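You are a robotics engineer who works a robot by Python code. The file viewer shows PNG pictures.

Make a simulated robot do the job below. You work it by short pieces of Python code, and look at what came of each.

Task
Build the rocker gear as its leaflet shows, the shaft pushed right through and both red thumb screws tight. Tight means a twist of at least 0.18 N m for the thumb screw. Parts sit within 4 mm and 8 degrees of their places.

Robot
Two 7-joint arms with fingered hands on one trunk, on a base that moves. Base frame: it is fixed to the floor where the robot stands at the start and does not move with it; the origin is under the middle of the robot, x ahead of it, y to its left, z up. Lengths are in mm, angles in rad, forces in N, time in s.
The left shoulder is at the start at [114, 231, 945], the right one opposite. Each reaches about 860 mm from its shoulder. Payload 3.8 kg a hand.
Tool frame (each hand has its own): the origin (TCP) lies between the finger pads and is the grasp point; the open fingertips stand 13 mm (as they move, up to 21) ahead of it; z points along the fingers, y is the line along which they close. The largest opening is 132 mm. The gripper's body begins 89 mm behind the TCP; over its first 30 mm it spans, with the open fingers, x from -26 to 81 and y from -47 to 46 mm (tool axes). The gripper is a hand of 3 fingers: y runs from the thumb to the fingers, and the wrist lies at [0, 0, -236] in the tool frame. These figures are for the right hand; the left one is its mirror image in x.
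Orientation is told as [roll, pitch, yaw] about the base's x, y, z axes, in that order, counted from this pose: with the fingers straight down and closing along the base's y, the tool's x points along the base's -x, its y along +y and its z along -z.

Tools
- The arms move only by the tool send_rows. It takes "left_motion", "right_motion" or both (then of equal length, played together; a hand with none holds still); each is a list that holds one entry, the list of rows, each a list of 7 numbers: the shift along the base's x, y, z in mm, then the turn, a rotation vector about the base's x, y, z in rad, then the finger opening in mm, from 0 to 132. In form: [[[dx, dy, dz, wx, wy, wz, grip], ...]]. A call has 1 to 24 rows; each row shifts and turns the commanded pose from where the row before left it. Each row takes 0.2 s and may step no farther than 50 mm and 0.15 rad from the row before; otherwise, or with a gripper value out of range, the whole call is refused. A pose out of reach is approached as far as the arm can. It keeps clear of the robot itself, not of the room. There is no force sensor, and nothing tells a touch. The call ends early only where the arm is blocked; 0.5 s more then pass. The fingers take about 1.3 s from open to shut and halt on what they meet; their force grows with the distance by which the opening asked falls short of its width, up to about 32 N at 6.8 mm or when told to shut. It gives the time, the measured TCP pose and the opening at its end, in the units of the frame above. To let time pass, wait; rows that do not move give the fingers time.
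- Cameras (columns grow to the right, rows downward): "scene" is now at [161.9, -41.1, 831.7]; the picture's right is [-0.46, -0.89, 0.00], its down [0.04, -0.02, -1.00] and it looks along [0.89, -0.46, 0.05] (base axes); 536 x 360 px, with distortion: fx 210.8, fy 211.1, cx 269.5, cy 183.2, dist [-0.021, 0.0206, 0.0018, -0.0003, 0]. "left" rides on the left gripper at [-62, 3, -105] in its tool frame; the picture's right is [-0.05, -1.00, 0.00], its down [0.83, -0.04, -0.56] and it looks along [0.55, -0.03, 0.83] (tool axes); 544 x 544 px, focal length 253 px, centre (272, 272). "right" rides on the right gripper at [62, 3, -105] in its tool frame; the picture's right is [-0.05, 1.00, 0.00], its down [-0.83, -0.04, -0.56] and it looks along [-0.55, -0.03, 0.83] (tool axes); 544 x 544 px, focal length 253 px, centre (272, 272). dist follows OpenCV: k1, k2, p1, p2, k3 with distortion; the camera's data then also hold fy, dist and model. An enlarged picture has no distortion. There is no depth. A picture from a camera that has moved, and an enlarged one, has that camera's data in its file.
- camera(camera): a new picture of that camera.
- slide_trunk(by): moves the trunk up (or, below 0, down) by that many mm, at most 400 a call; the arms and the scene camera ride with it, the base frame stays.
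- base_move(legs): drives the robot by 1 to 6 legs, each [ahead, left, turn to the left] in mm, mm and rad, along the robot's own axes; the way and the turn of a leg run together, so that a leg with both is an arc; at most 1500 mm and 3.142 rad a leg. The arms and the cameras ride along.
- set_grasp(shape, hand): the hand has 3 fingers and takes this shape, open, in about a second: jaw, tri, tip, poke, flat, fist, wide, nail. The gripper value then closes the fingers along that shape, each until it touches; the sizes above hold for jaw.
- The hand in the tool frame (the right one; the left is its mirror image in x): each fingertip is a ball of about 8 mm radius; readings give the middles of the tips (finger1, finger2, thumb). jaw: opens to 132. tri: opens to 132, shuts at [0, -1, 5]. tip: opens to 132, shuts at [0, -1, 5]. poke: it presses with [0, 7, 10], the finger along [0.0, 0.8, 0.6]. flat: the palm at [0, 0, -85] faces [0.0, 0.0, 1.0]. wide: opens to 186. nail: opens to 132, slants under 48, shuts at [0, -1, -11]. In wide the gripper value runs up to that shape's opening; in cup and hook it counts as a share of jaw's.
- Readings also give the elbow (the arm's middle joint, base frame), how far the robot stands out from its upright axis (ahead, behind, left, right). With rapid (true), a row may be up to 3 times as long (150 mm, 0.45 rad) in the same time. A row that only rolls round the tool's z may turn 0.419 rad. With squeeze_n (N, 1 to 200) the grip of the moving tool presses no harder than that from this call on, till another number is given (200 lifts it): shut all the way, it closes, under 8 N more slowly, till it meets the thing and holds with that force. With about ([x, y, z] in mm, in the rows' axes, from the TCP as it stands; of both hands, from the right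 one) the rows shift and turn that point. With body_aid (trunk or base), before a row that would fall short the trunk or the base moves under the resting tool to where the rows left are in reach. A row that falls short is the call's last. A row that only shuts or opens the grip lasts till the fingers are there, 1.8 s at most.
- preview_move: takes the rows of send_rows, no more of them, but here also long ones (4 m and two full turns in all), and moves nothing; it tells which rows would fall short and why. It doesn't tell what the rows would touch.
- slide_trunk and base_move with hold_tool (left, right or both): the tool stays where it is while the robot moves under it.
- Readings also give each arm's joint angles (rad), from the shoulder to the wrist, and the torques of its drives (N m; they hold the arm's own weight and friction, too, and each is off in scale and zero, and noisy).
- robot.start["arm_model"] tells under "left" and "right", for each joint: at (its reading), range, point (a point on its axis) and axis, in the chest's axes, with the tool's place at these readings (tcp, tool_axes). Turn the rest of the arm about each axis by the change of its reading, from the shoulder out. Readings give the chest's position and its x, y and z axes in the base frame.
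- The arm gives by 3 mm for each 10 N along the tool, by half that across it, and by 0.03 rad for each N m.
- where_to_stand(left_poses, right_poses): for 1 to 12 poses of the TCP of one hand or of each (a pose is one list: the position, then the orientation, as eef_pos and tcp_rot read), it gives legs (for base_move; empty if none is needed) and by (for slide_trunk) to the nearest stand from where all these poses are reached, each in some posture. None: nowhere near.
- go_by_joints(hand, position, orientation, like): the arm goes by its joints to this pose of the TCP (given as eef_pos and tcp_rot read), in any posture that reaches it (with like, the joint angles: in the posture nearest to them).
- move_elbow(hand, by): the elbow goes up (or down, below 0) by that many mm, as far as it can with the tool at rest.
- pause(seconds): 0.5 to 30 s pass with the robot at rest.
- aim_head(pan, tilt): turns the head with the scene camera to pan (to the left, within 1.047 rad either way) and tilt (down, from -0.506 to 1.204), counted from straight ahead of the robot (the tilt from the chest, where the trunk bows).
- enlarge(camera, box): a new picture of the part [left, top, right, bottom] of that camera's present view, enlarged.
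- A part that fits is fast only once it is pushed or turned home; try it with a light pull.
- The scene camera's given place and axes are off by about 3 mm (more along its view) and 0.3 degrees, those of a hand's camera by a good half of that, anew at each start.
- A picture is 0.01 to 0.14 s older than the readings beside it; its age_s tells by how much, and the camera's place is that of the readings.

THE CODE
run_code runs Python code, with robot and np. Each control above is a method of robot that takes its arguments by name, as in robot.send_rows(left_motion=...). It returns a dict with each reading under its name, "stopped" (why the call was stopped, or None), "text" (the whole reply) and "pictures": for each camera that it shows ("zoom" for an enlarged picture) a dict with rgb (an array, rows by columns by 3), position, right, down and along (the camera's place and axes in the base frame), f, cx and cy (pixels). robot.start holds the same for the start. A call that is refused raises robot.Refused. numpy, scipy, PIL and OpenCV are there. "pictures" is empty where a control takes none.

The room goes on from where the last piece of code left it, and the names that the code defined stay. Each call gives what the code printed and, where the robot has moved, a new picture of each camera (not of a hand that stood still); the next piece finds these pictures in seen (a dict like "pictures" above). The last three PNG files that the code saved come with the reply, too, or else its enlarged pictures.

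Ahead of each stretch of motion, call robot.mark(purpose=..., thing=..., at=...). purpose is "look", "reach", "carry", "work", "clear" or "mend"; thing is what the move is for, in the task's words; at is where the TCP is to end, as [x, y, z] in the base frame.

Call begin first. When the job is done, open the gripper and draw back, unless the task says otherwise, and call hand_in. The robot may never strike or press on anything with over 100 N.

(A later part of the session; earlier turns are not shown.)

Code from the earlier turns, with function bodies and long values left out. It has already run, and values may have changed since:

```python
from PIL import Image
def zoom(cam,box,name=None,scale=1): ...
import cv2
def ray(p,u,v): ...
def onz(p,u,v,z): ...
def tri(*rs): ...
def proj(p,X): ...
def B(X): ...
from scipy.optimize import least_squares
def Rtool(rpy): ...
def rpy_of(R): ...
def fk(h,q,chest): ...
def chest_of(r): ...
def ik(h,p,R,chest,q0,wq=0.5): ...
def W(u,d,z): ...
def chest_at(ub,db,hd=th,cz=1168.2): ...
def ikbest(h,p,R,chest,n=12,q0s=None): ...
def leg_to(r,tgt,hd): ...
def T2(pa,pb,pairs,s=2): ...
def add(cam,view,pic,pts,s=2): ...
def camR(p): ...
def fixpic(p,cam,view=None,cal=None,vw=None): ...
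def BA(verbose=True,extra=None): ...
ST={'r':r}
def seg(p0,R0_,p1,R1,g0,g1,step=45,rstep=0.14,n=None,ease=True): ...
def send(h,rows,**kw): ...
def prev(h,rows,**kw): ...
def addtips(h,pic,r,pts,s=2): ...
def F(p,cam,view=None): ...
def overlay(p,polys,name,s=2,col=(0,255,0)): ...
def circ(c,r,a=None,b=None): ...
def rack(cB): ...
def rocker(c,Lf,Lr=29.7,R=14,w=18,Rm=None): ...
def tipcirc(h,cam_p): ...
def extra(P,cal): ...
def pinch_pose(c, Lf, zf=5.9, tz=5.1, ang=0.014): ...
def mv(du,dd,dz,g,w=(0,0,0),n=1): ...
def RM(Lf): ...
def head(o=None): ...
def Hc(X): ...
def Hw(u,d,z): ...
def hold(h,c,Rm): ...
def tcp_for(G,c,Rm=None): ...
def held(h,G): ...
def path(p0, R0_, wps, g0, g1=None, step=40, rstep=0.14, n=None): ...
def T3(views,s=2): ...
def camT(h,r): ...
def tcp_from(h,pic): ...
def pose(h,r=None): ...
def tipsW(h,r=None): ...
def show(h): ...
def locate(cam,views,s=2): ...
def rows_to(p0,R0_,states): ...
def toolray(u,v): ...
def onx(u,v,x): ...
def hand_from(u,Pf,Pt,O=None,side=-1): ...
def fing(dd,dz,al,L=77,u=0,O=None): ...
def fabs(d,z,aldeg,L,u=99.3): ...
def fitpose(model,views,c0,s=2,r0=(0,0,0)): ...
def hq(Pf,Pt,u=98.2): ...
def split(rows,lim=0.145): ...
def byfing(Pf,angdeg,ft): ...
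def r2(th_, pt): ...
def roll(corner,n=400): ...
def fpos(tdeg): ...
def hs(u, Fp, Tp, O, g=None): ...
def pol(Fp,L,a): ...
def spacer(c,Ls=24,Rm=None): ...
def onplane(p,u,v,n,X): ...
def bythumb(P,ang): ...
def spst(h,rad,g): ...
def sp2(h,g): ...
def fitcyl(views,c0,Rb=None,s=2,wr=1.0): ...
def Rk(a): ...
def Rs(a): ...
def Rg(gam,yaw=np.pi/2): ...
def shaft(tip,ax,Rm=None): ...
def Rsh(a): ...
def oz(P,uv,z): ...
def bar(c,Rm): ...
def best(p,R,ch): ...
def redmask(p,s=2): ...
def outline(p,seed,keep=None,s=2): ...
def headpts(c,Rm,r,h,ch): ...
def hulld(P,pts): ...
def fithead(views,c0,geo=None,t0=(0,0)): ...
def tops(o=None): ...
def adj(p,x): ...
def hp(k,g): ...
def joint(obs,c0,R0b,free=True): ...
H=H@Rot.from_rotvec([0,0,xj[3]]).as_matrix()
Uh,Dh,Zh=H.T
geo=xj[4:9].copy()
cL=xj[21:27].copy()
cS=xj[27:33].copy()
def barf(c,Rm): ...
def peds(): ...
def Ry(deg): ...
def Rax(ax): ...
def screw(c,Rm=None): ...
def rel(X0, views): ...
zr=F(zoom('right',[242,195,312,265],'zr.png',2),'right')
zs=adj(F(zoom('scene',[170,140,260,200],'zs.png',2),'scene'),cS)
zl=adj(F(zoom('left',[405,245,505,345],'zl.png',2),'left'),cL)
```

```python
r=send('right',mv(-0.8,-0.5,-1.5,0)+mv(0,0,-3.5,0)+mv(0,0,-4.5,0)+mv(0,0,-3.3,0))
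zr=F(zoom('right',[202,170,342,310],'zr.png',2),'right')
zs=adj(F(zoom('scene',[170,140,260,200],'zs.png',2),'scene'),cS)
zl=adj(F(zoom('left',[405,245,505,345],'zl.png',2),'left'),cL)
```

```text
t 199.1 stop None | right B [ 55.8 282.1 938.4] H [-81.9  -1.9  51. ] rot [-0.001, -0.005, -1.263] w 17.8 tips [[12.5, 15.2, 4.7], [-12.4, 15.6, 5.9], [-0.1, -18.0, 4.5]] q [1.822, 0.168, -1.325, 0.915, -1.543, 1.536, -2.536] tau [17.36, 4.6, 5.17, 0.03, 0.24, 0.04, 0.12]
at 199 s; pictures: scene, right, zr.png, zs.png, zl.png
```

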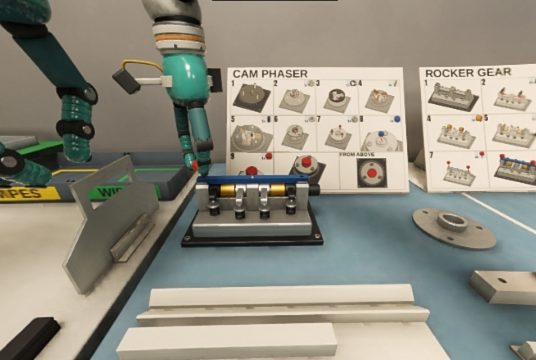

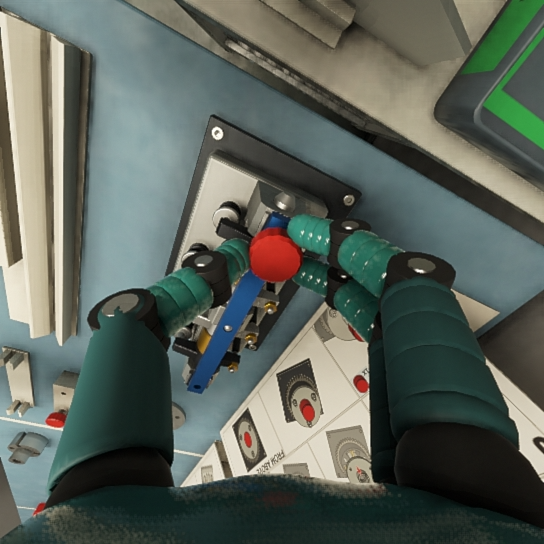

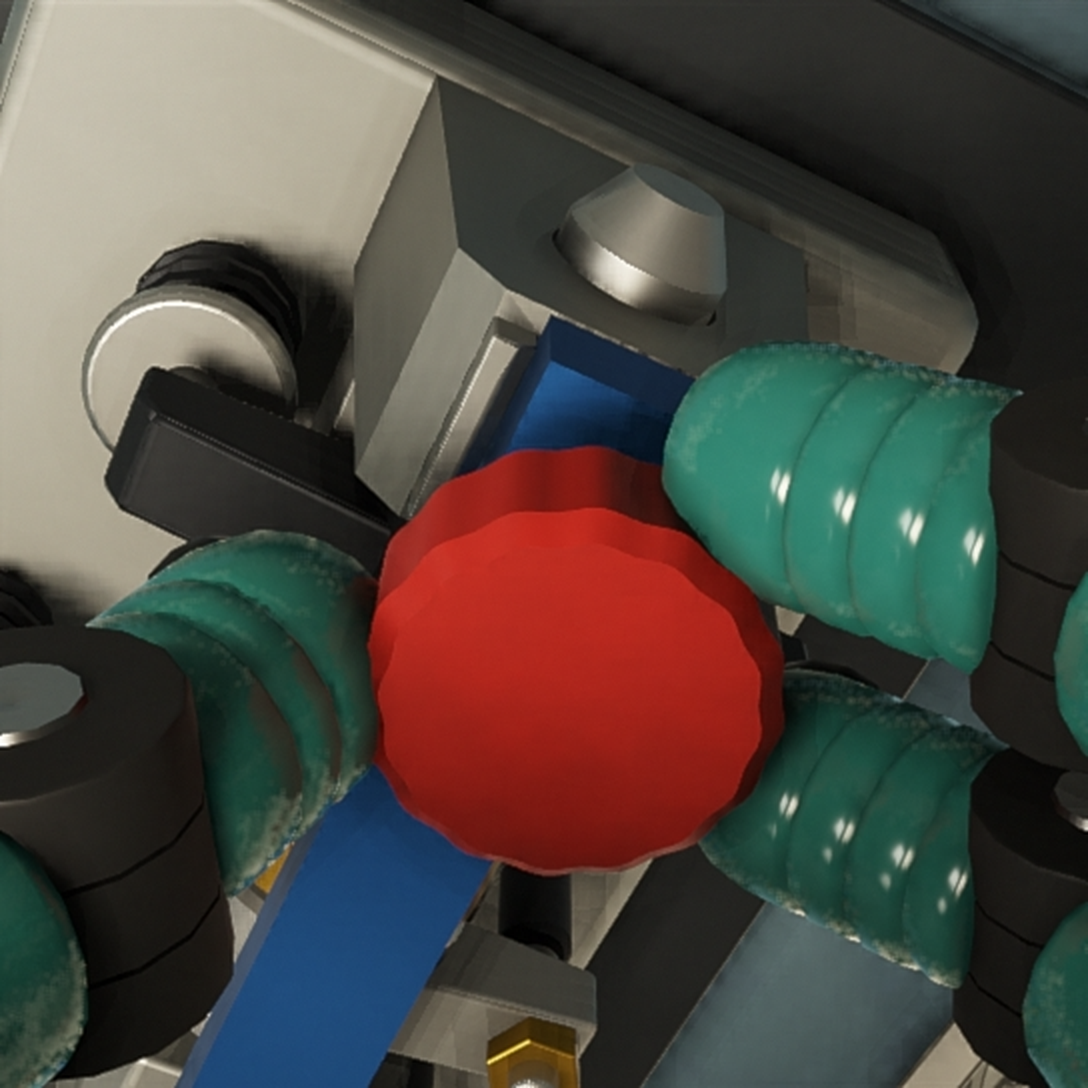

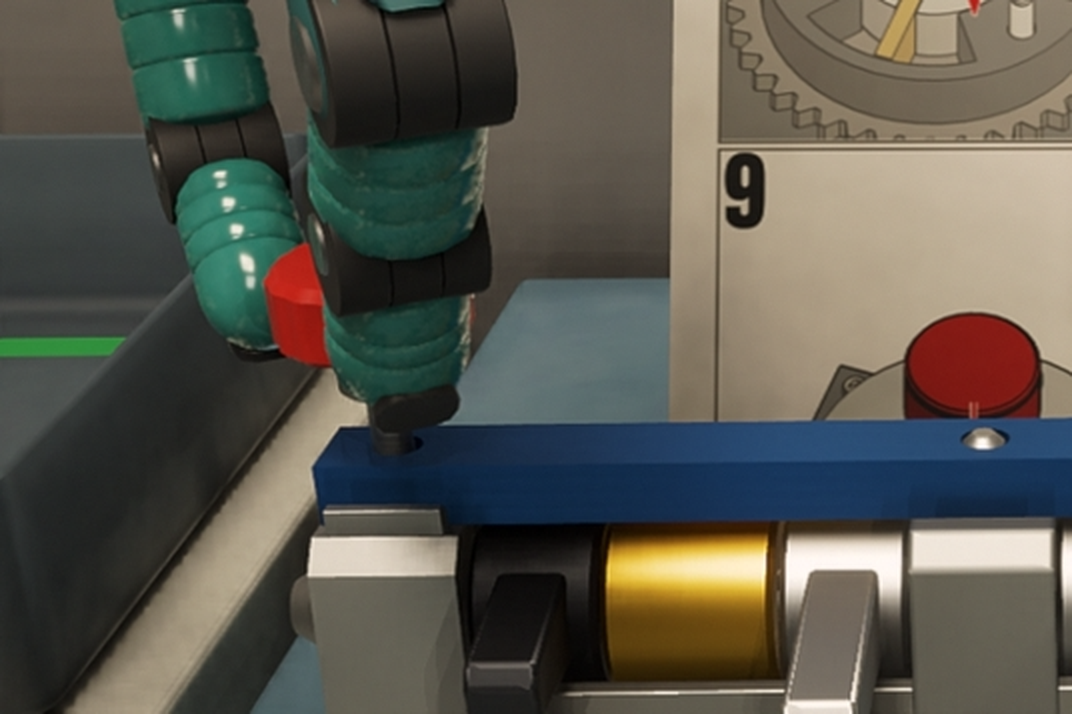

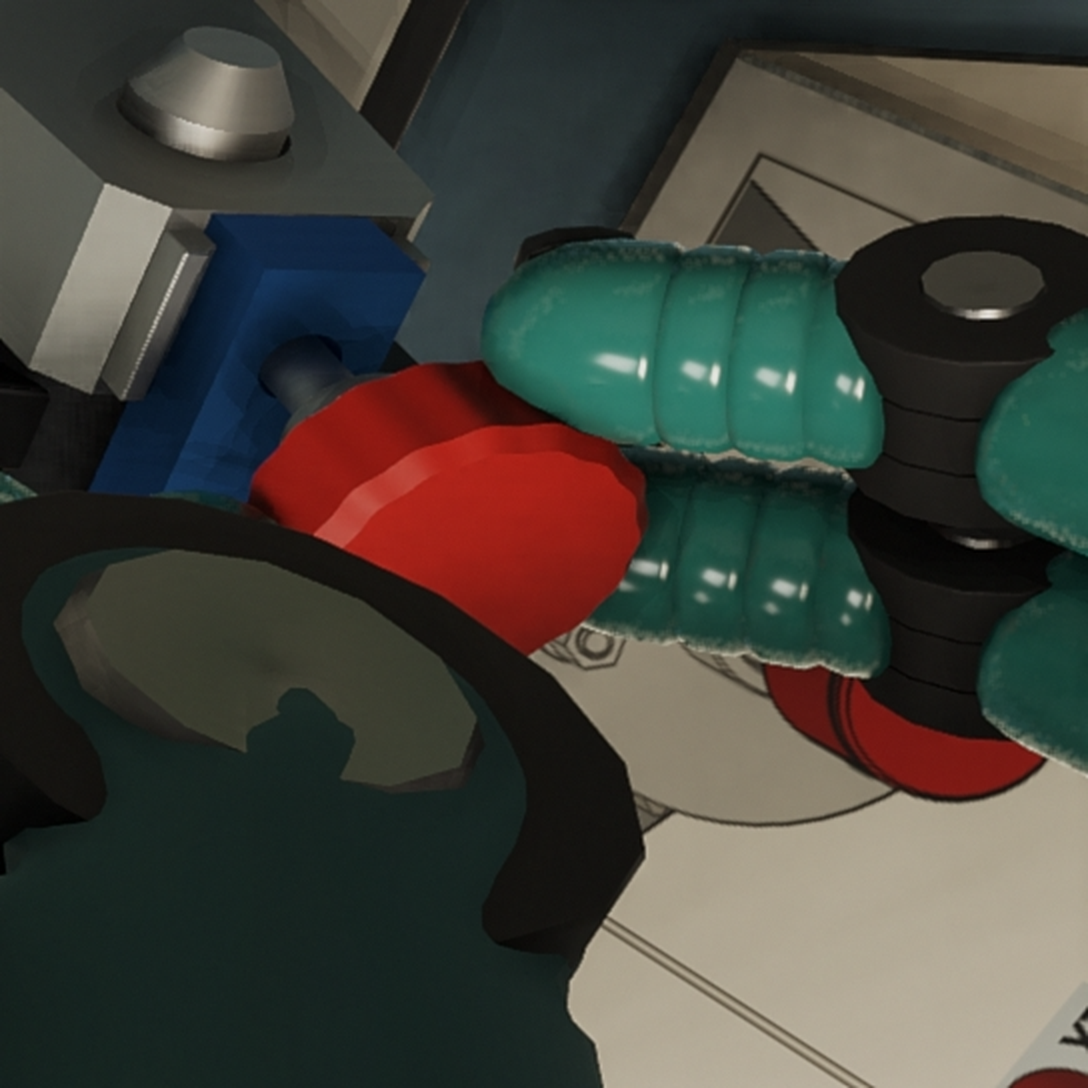

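```python
robot.mark(purpose='work',thing='first red thumb screw',at=[float(v) for v in Hw(-82,0,42)])
r=send('right',mv(0.4,0.7,-1.8,0)+mv(0,0,-1.8,0))
def look(boxl=[405,245,505,345],boxs=[170,140,260,200],boxr=[202,170,342,310]):
    global zr,zs,zl
    zr=F(zoom('right',boxr,'zr.png',2),'right')
    zs=adj(F(zoom('scene',boxs,'zs.png',2),'scene'),cS)
    zl=adj(F(zoom('left',boxl,'zl.png',2),'left'),cL)
look()
```

```text
t 199.8 stop None | right B [ 57.  283.5 934. ] H [-80.7  -0.6  46.5] rot [-0.002, -0.006, -1.265] w 17.6 tips [[12.5, 15.2, 4.7], [-12.4, 15.6, 5.9], [-0.1, -18.0, 4.5]] q [1.815, 0.164, -1.326, 0.909, -1.546, 1.531, -2.541] tau [16.98, 3.98, 5.08, -0.04, 0.18, 0.23, 0.14]
at 200 s; pictures: scene, right, zr.png, zs.png, zl.png
```

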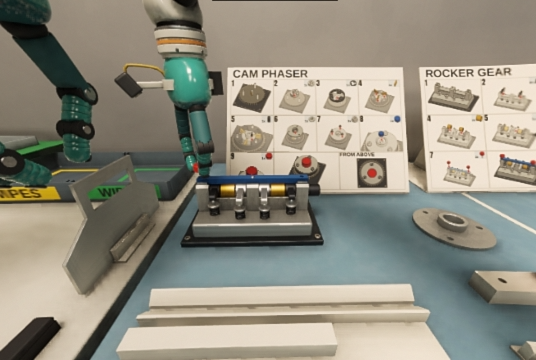

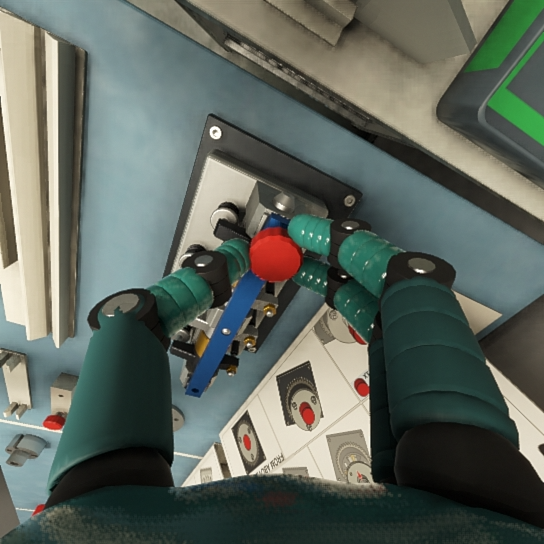

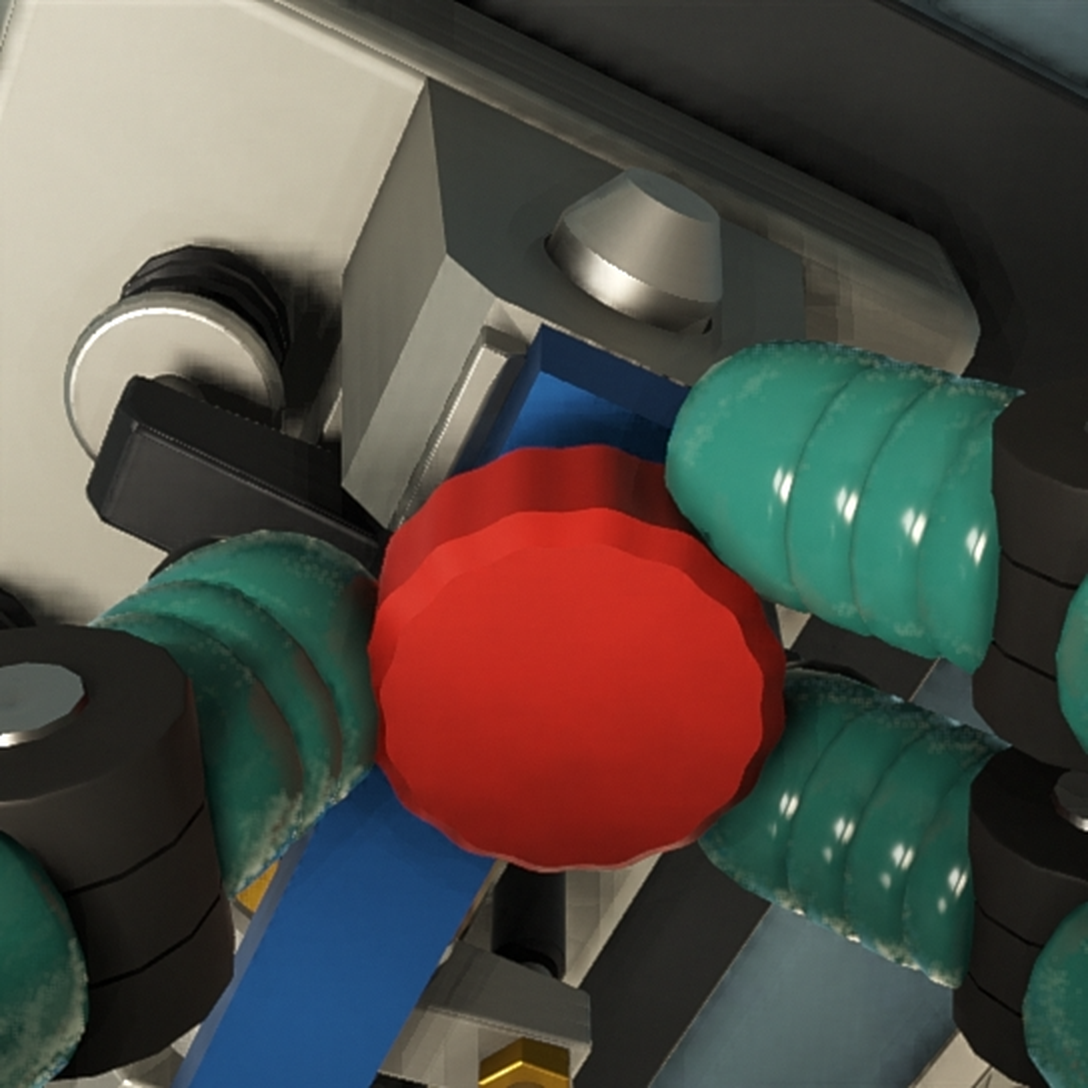

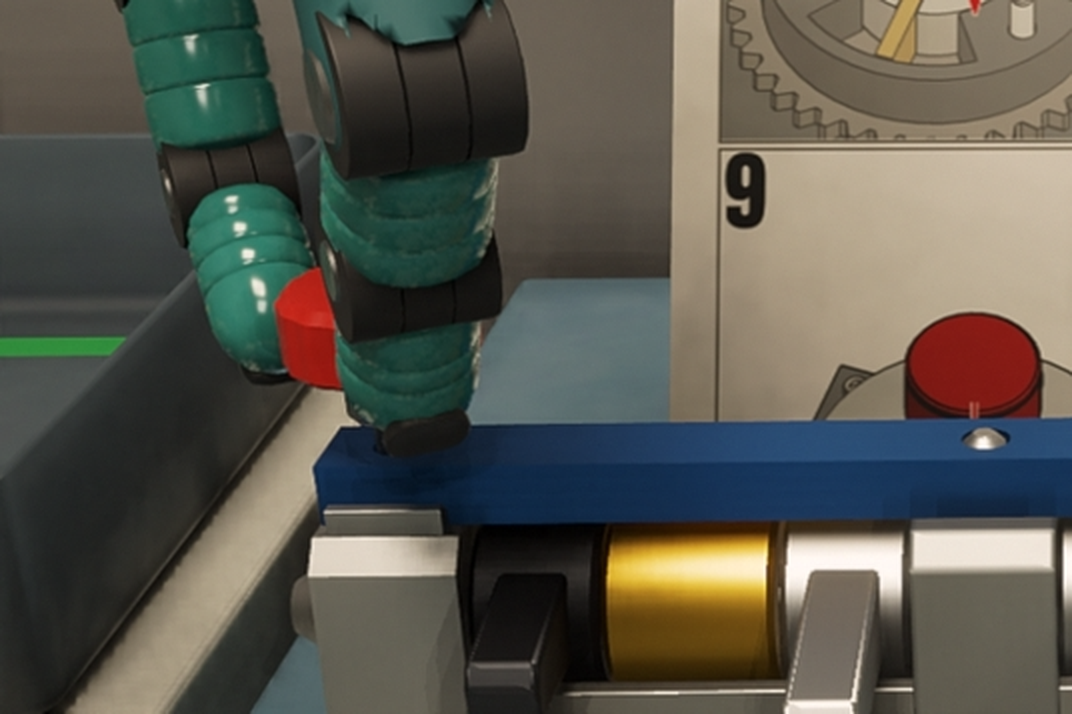

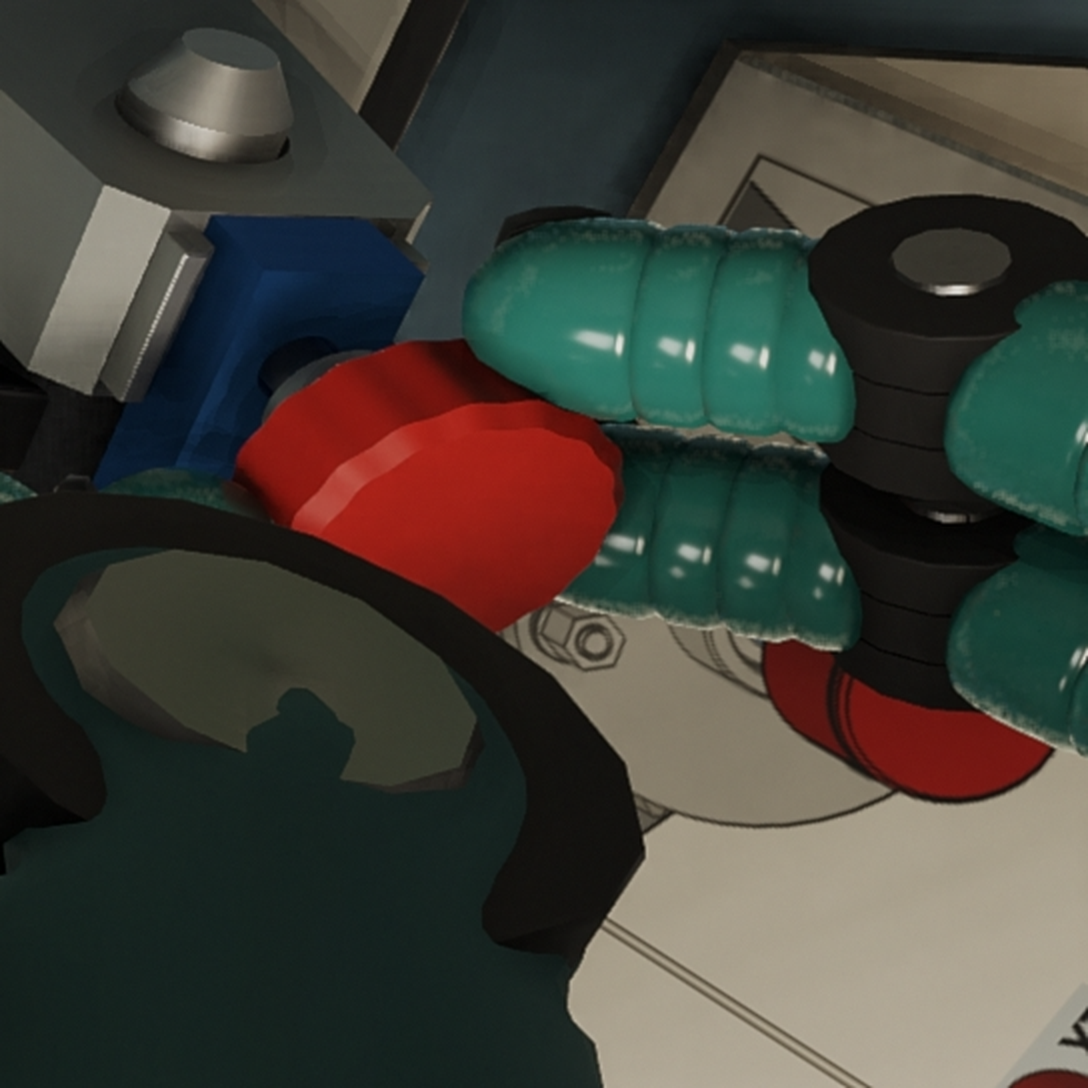

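```python
BOXL=[405,245,505,345]
def calib(p,pts):
    def f(x):
        q=adj(p,x);return np.r_[np.concatenate([(proj(q,Hw(*hp(k,geo)))[0]-(np.array(uv)+.5)/2) for k,uv in pts.items()]),x[:3]/1.5,x[3:]/0.003]
    s_=least_squares(f,np.zeros(6));print('calib',s_.x[:3].round(2),s_.fun[:-6].round(1));return adj(p,s_.x)
ZL0=calib(zl,{(-92,'c'):(104,185),(-92,'t'):(168,209),(-72,'c'):(27,369),(-92,'C'):(430,203),(-72,'t'):(91,395)})
def up2(p): return np.array(Image.fromarray(p['rgb']).resize((p['rgb'].shape[1]*2,p['rgb'].shape[0]*2),Image.LANCZOS))
def shift_to(ref,p,box):
    a=cv2.cvtColor(up2(ref),cv2.COLOR_RGB2GRAY).astype(np.float32);b=cv2.cvtColor(up2(p),cv2.COLOR_RGB2GRAY).astype(np.float32)
    def gr(i):
        i=cv2.GaussianBlur(np.log(i+10),(0,0),1.5);return np.hypot(cv2.Sobel(i,cv2.CV_32F,1,0),cv2.Sobel(i,cv2.CV_32F,0,1))
    l,t,r_,bt=box;m=20
    res=cv2.matchTemplate(gr(b)[t-m:bt+m,l-m:r_+m],gr(a)[t:bt,l:r_],cv2.TM_CCOEFF_NORMED)
    _,mx,_,loc=cv2.minMaxLoc(res);return np.array(loc)-m,mx
def clean_outline(p,near,occ=None):
    im=up2(p).astype(float);m=cv2.morphologyEx(redmask(p),cv2.MORPH_OPEN,np.ones((5,5),np.uint8))
    n,lab,st,cen=cv2.connectedComponentsWithStats(m)
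    ks=[k for k in range(1,n) if st[k,4]>300 and np.linalg.norm(cen[k]-near[0])<near[1]]
    green=cv2.dilate(((im[...,1]>1.35*im[...,0]+3)&(im[...,1]>0.95*im[...,2])).astype(np.uint8),np.ones((15,15),np.uint8))
    P=np.vstack([c[:,0] for k in ks for c in cv2.findContours((lab==k).astype(np.uint8),cv2.RETR_EXTERNAL,cv2.CHAIN_APPROX_NONE)[0]])[::5]
    ok=green[P[:,1],P[:,0]]==0
    if occ is not None: ok&=np.array([cv2.pointPolygonTest(np.array(occ,np.float32),(float(x),float(y)),True)<-12 for x,y in P])
    return P[ok].astype(float)
OCC=[(0,490),(150,497),(300,530),(450,590),(560,670),(630,760),(650,1088),(0,1088)]
def gaugeL(p,z0=48,name='zl.png'):
    sh,mx=shift_to(ZL0,p,(60,25,330,215))
    pts=clean_outline(p,(proj(ZL0,Hw(-82,0,z0-5))[0]*2,170),OCC)-sh
    def f(x):
        P=proj(ZL0,headpts(Hw(-82+x[1]*0.8,-x[1]*0.6,x[0]),H,13.0,10,1.4))*2-0.5
        return np.r_[hulld(P,pts)/10,x[1]*0.3]
    s_=least_squares(f,[z0,0],loss='cauchy',f_scale=0.25)
    q=dict(ZL0);q['rgb']=p['rgb'];q['cx']=q['cx']+sh[0]/2;q['cy']=q['cy']+sh[1]/2
    overlay(q,screw(Hw(-82+s_.x[1]*0.8,-s_.x[1]*0.6,s_.x[0])),name)
    print('left gauge: top z',s_.x.round(2),'n',len(pts),'med res',np.median(np.abs(s_.fun)).round(2),'shift',sh,round(mx,2));return s_.x[0]
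gaugeL(zl)
```

```text
calib [-0.33  0.35  2.26] [-0.5  0.5  1.1  1.4 -0.6  0.   0.8 -2.4 -0.9  0.5]
left gauge: top z [50.22  0.28] n 86 med res 0.17 shift [0 0] 1.0
at 200 s; pictures: zl.png
```

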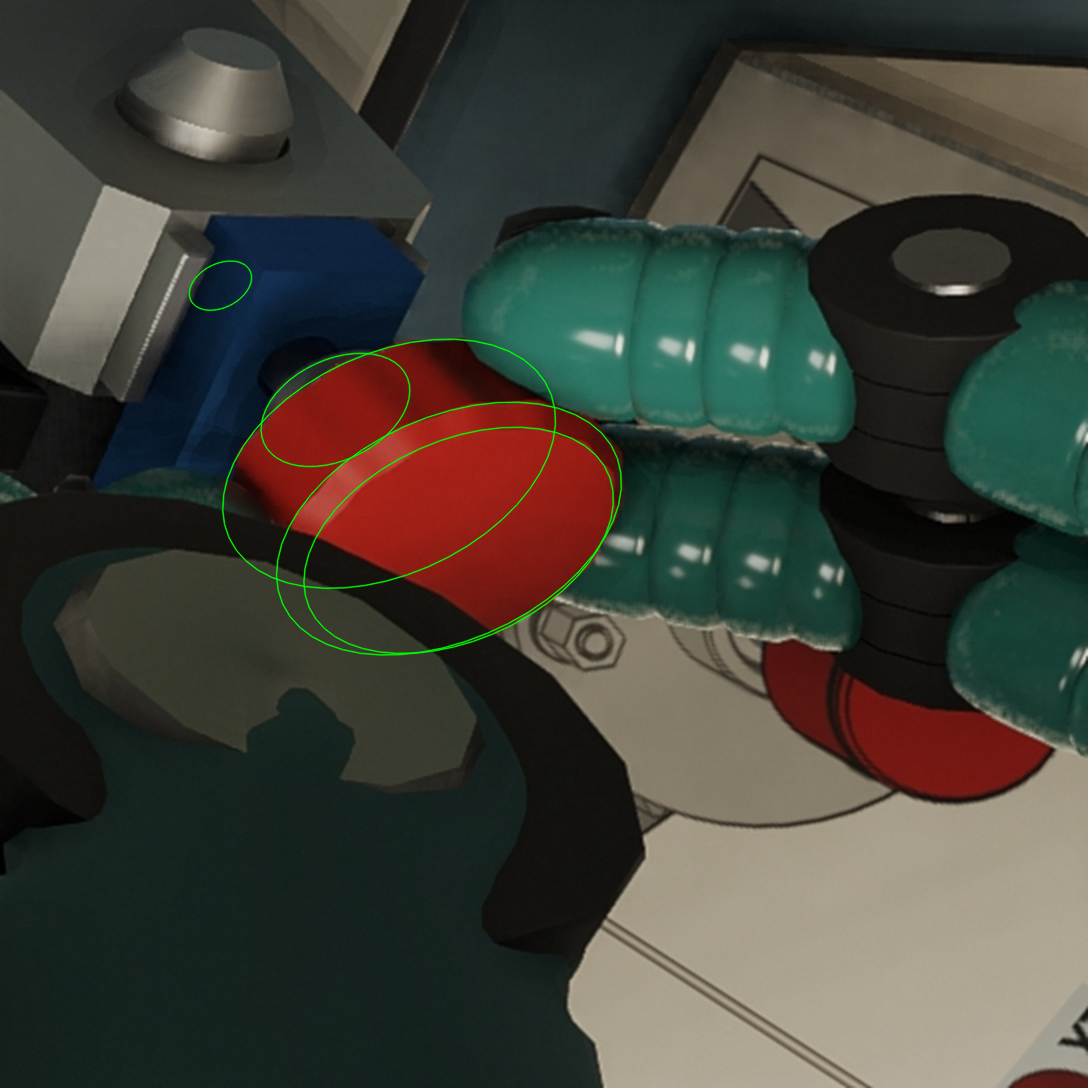

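```python
p,R=pose('right');ab=R@np.array([-0.6,1.2,0]);ab[2]=0
n=13;dz=[-1.0,-0.5]+[-0.18]*11;da=[0.25]+[0.415]*11+[0.41]
rows=[[0,0,dz[i],0,0,-da[i],0] for i in range(n)]
print(sum(da),ST['r']["right joints allow a turn about the tool's z of"])
try:
    r=send('right',rows,about=[float(v) for v in ab])
    look();gaugeL(zl,47)
except robot.Refused as e: print('refused',e)
```

```text
5.225 [5.585, -0.349]
t 202.8 stop None | right B [ 56.  285.3 931.9] H [-81.6   1.3  44.5] rot [-0.004, -0.002, -0.206] w 17.7 tips [[12.5, 15.2, 4.7], [-12.4, 15.6, 5.9], [-0.1, -17.9, 2.4]] q [1.847, 0.173, -1.407, 0.908, -1.47, 1.484, 2.679] tau [15.75, 3.51, 4.38, -0.48, 0.35, 0.5, 0.12]
left gauge: top z [48.4  -0.14] n 100 med res 0.21 shift [ 2 -1] 0.86
at 203 s; pictures: scene, right, zr.png, zs.png, zl.png
```

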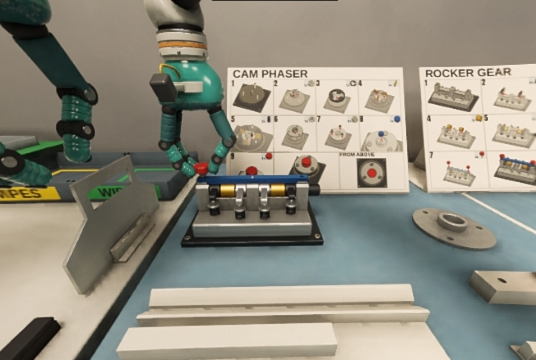

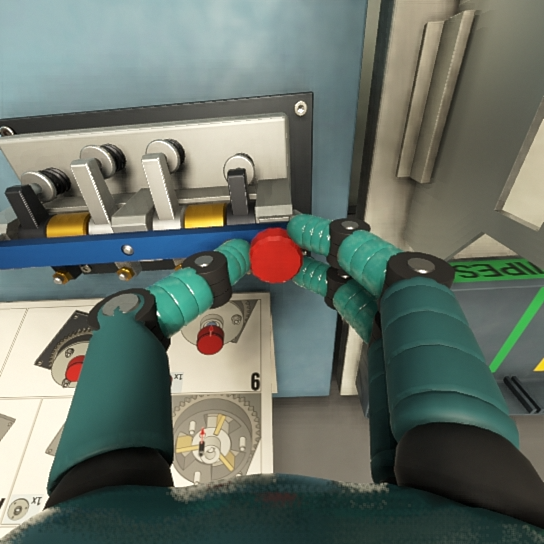

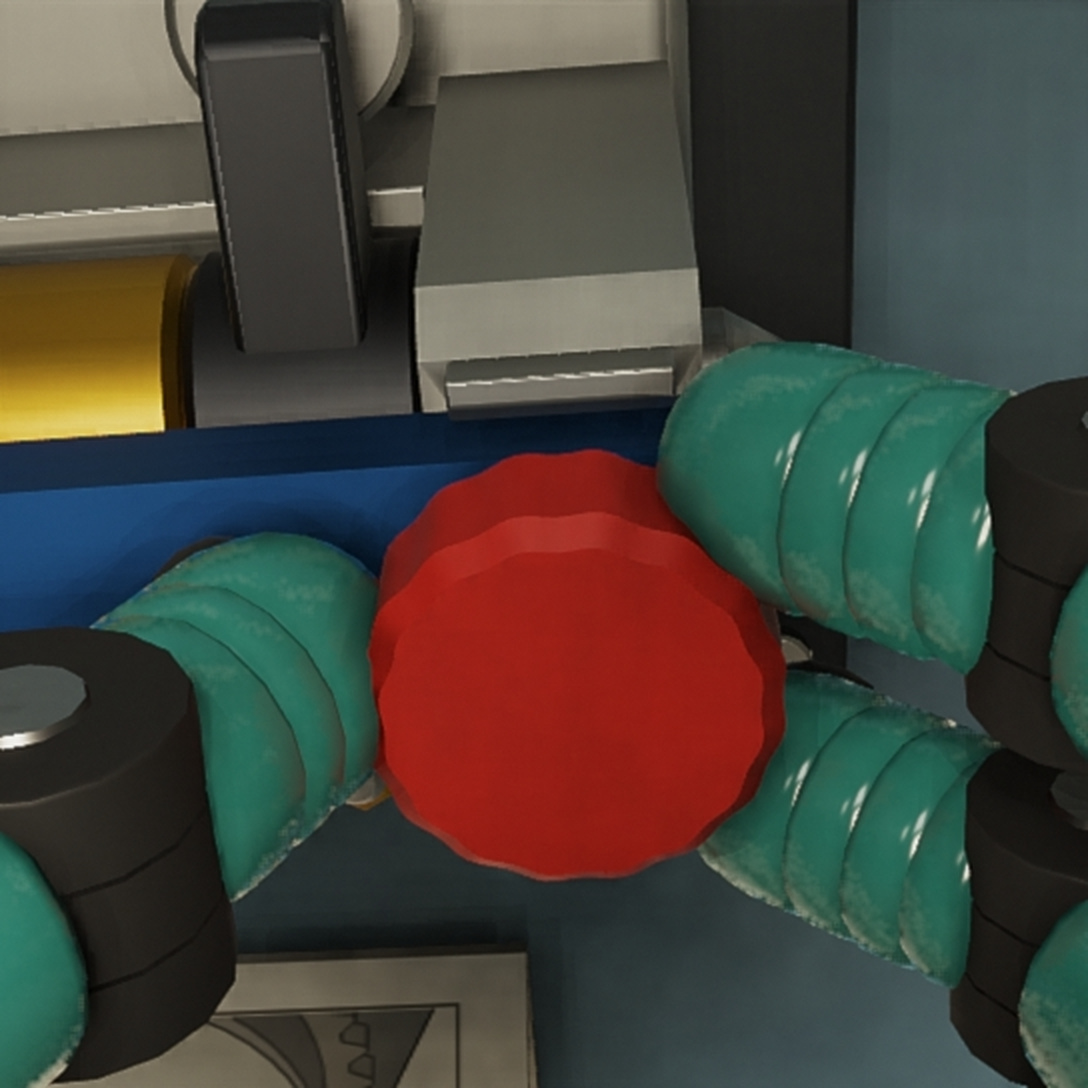

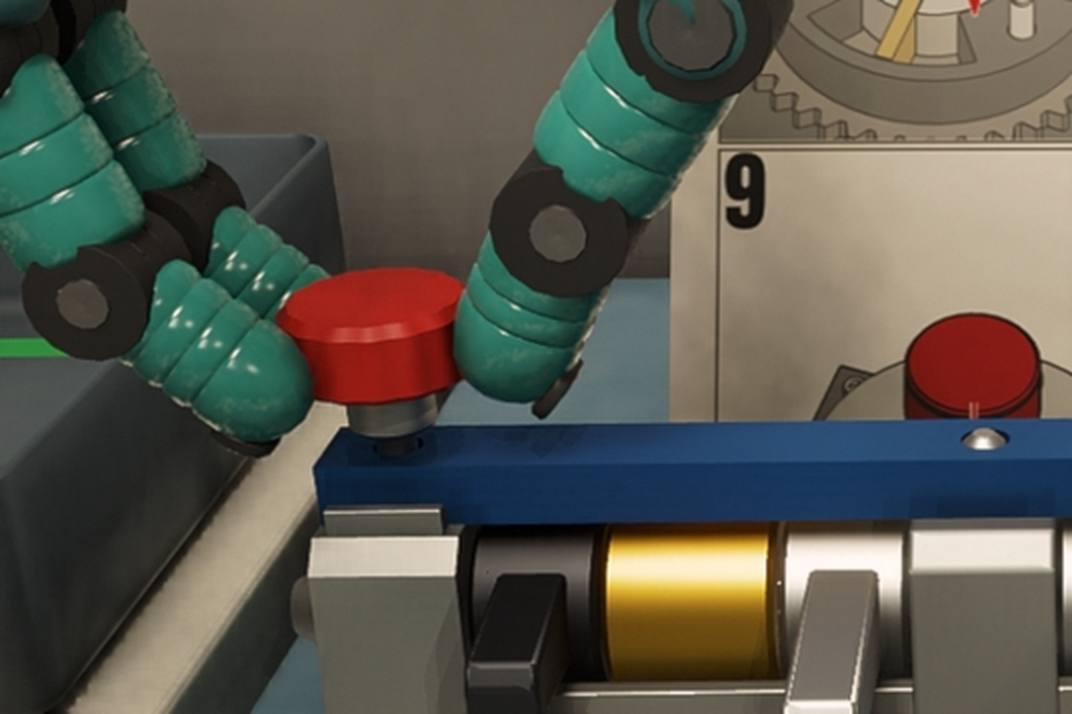

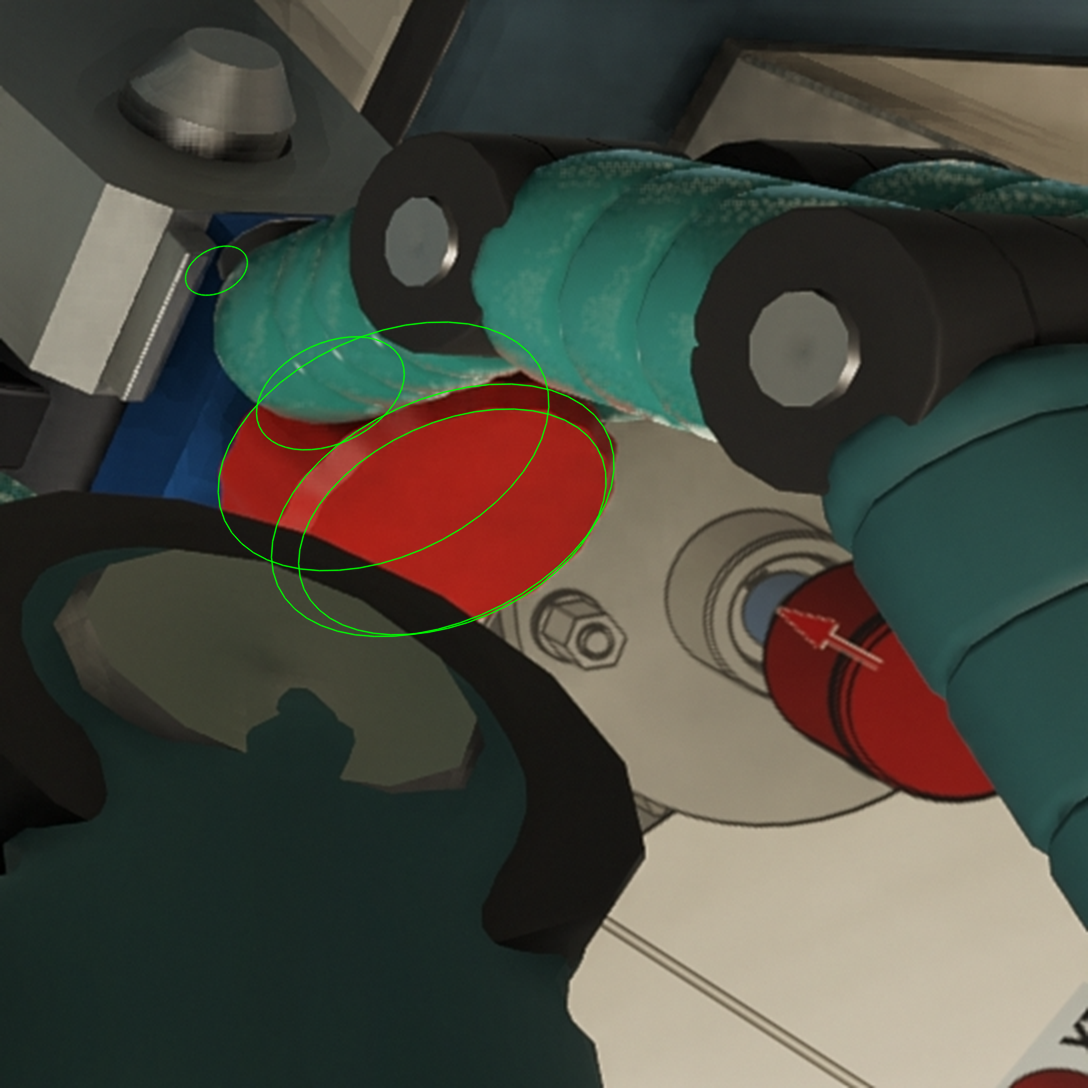

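```python
BOXS=[180,155,225,192]
zs=adj(F(zoom('scene',BOXS,'zs.png',2),'scene'),cS)
overlay(zs,screw(Hw(-82,0,46.5))+bar(Hw(0,0,21.3),H)+peds(),'zs2.png')
```

```text
at 203 s; pictures: zs.png, zs2.png
```

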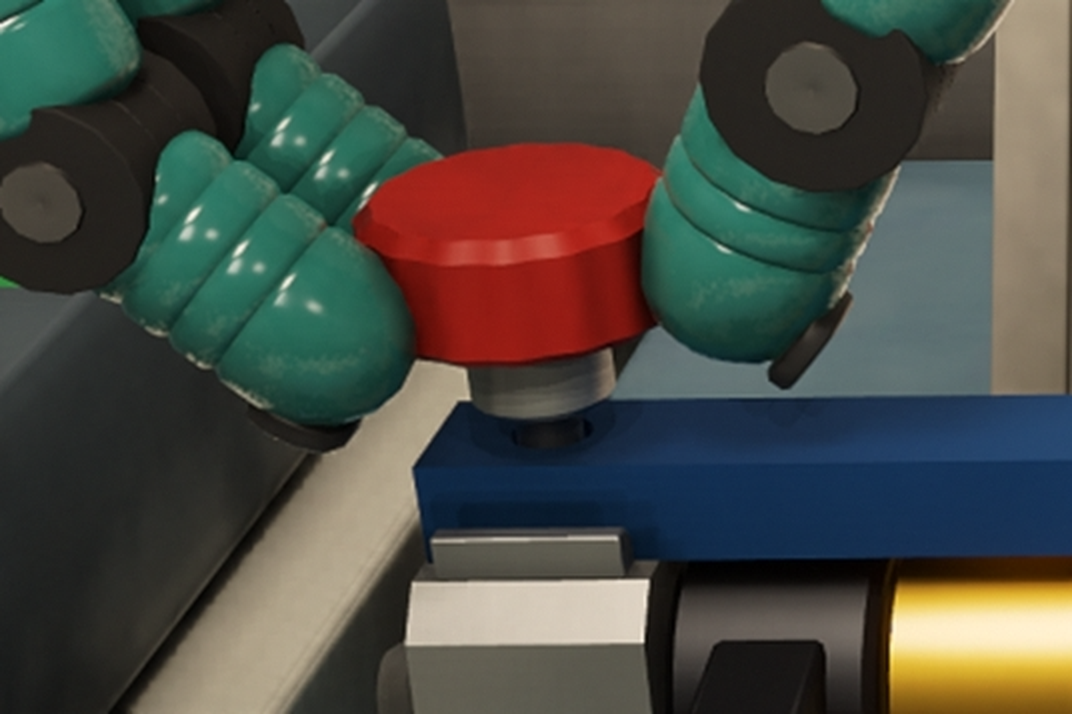

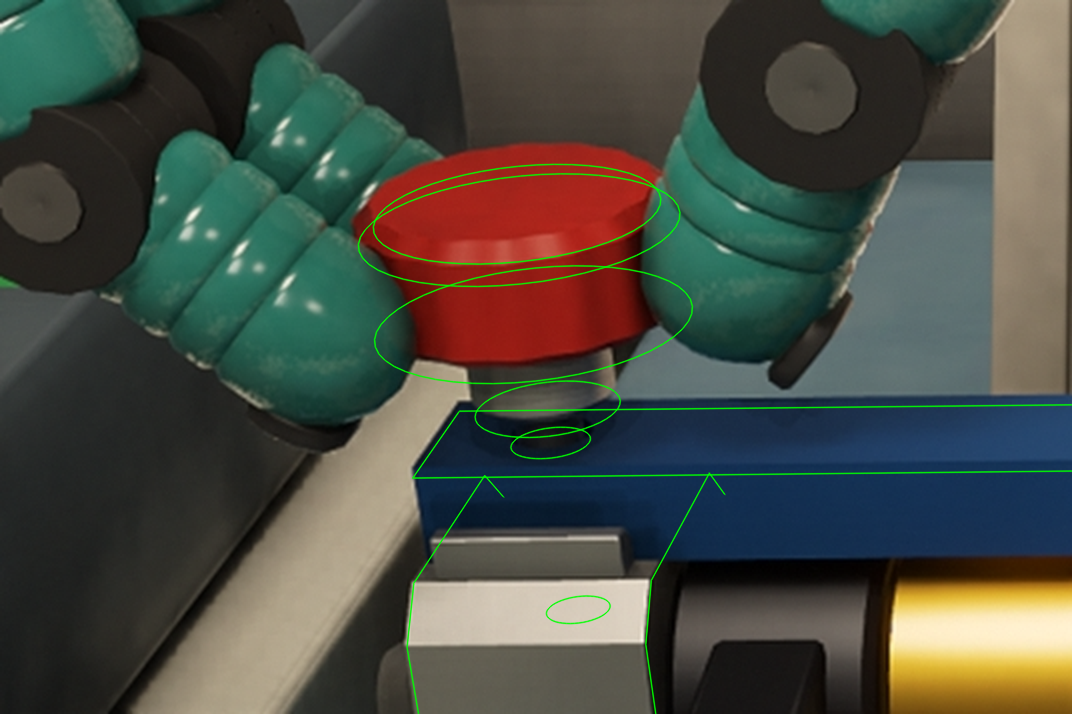

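```python
print(robot.camera(camera='left').keys())
def axis_ab(off=(-0.3,1.3)):
    p,R=pose('right');ab=R@np.array([off[0],off[1],0]);ab[2]=0;return [float(v) for v in ab]
def rewind(tot,lift,sq=14,du=0,dd=0):
    n=int(np.ceil(tot/0.415));s=(Uh*du+Dh*dd+Zh*lift)
    rows=[[0,0,0,0,0,0,32]]+[[*map(float,s/3 if i<3 else s*0),0,0,tot/n,32] for i in range(n)]+[[0,0,0,0,0,0,0]]
    return send('right',rows,about=axis_ab(),squeeze_n=sq)
r=rewind(5.5,2.2)
look(boxs=BOXS);gaugeL(zl,47);print(r["right joints allow a turn about the tool's z of"])
```

```text
dict_keys(['stopped', 'text', 'taken', 'pictures'])
t 208.4 stop None | right B [ 56.5 283.6 930.9] H [-81.2  -0.5  43.5] rot [0.0, -0.002, -0.986] w 20.5 tips [[12.2, 16.0, 5.8], [-12.1, 17.7, 4.9], [-0.1, -17.9, 2.4]] q [1.819, 0.168, -1.346, 0.913, -1.531, 1.515, -2.819] tau [17.57, 5.02, 5.45, -0.48, 0.15, 0.13, 0.04]
left gauge: top z [48.38 -0.12] n 84 med res 0.13 shift [ 1 -2] 0.98
[5.76, -0.175]
at 208 s; pictures: scene, right, zr.png, zs.png, zl.png
```

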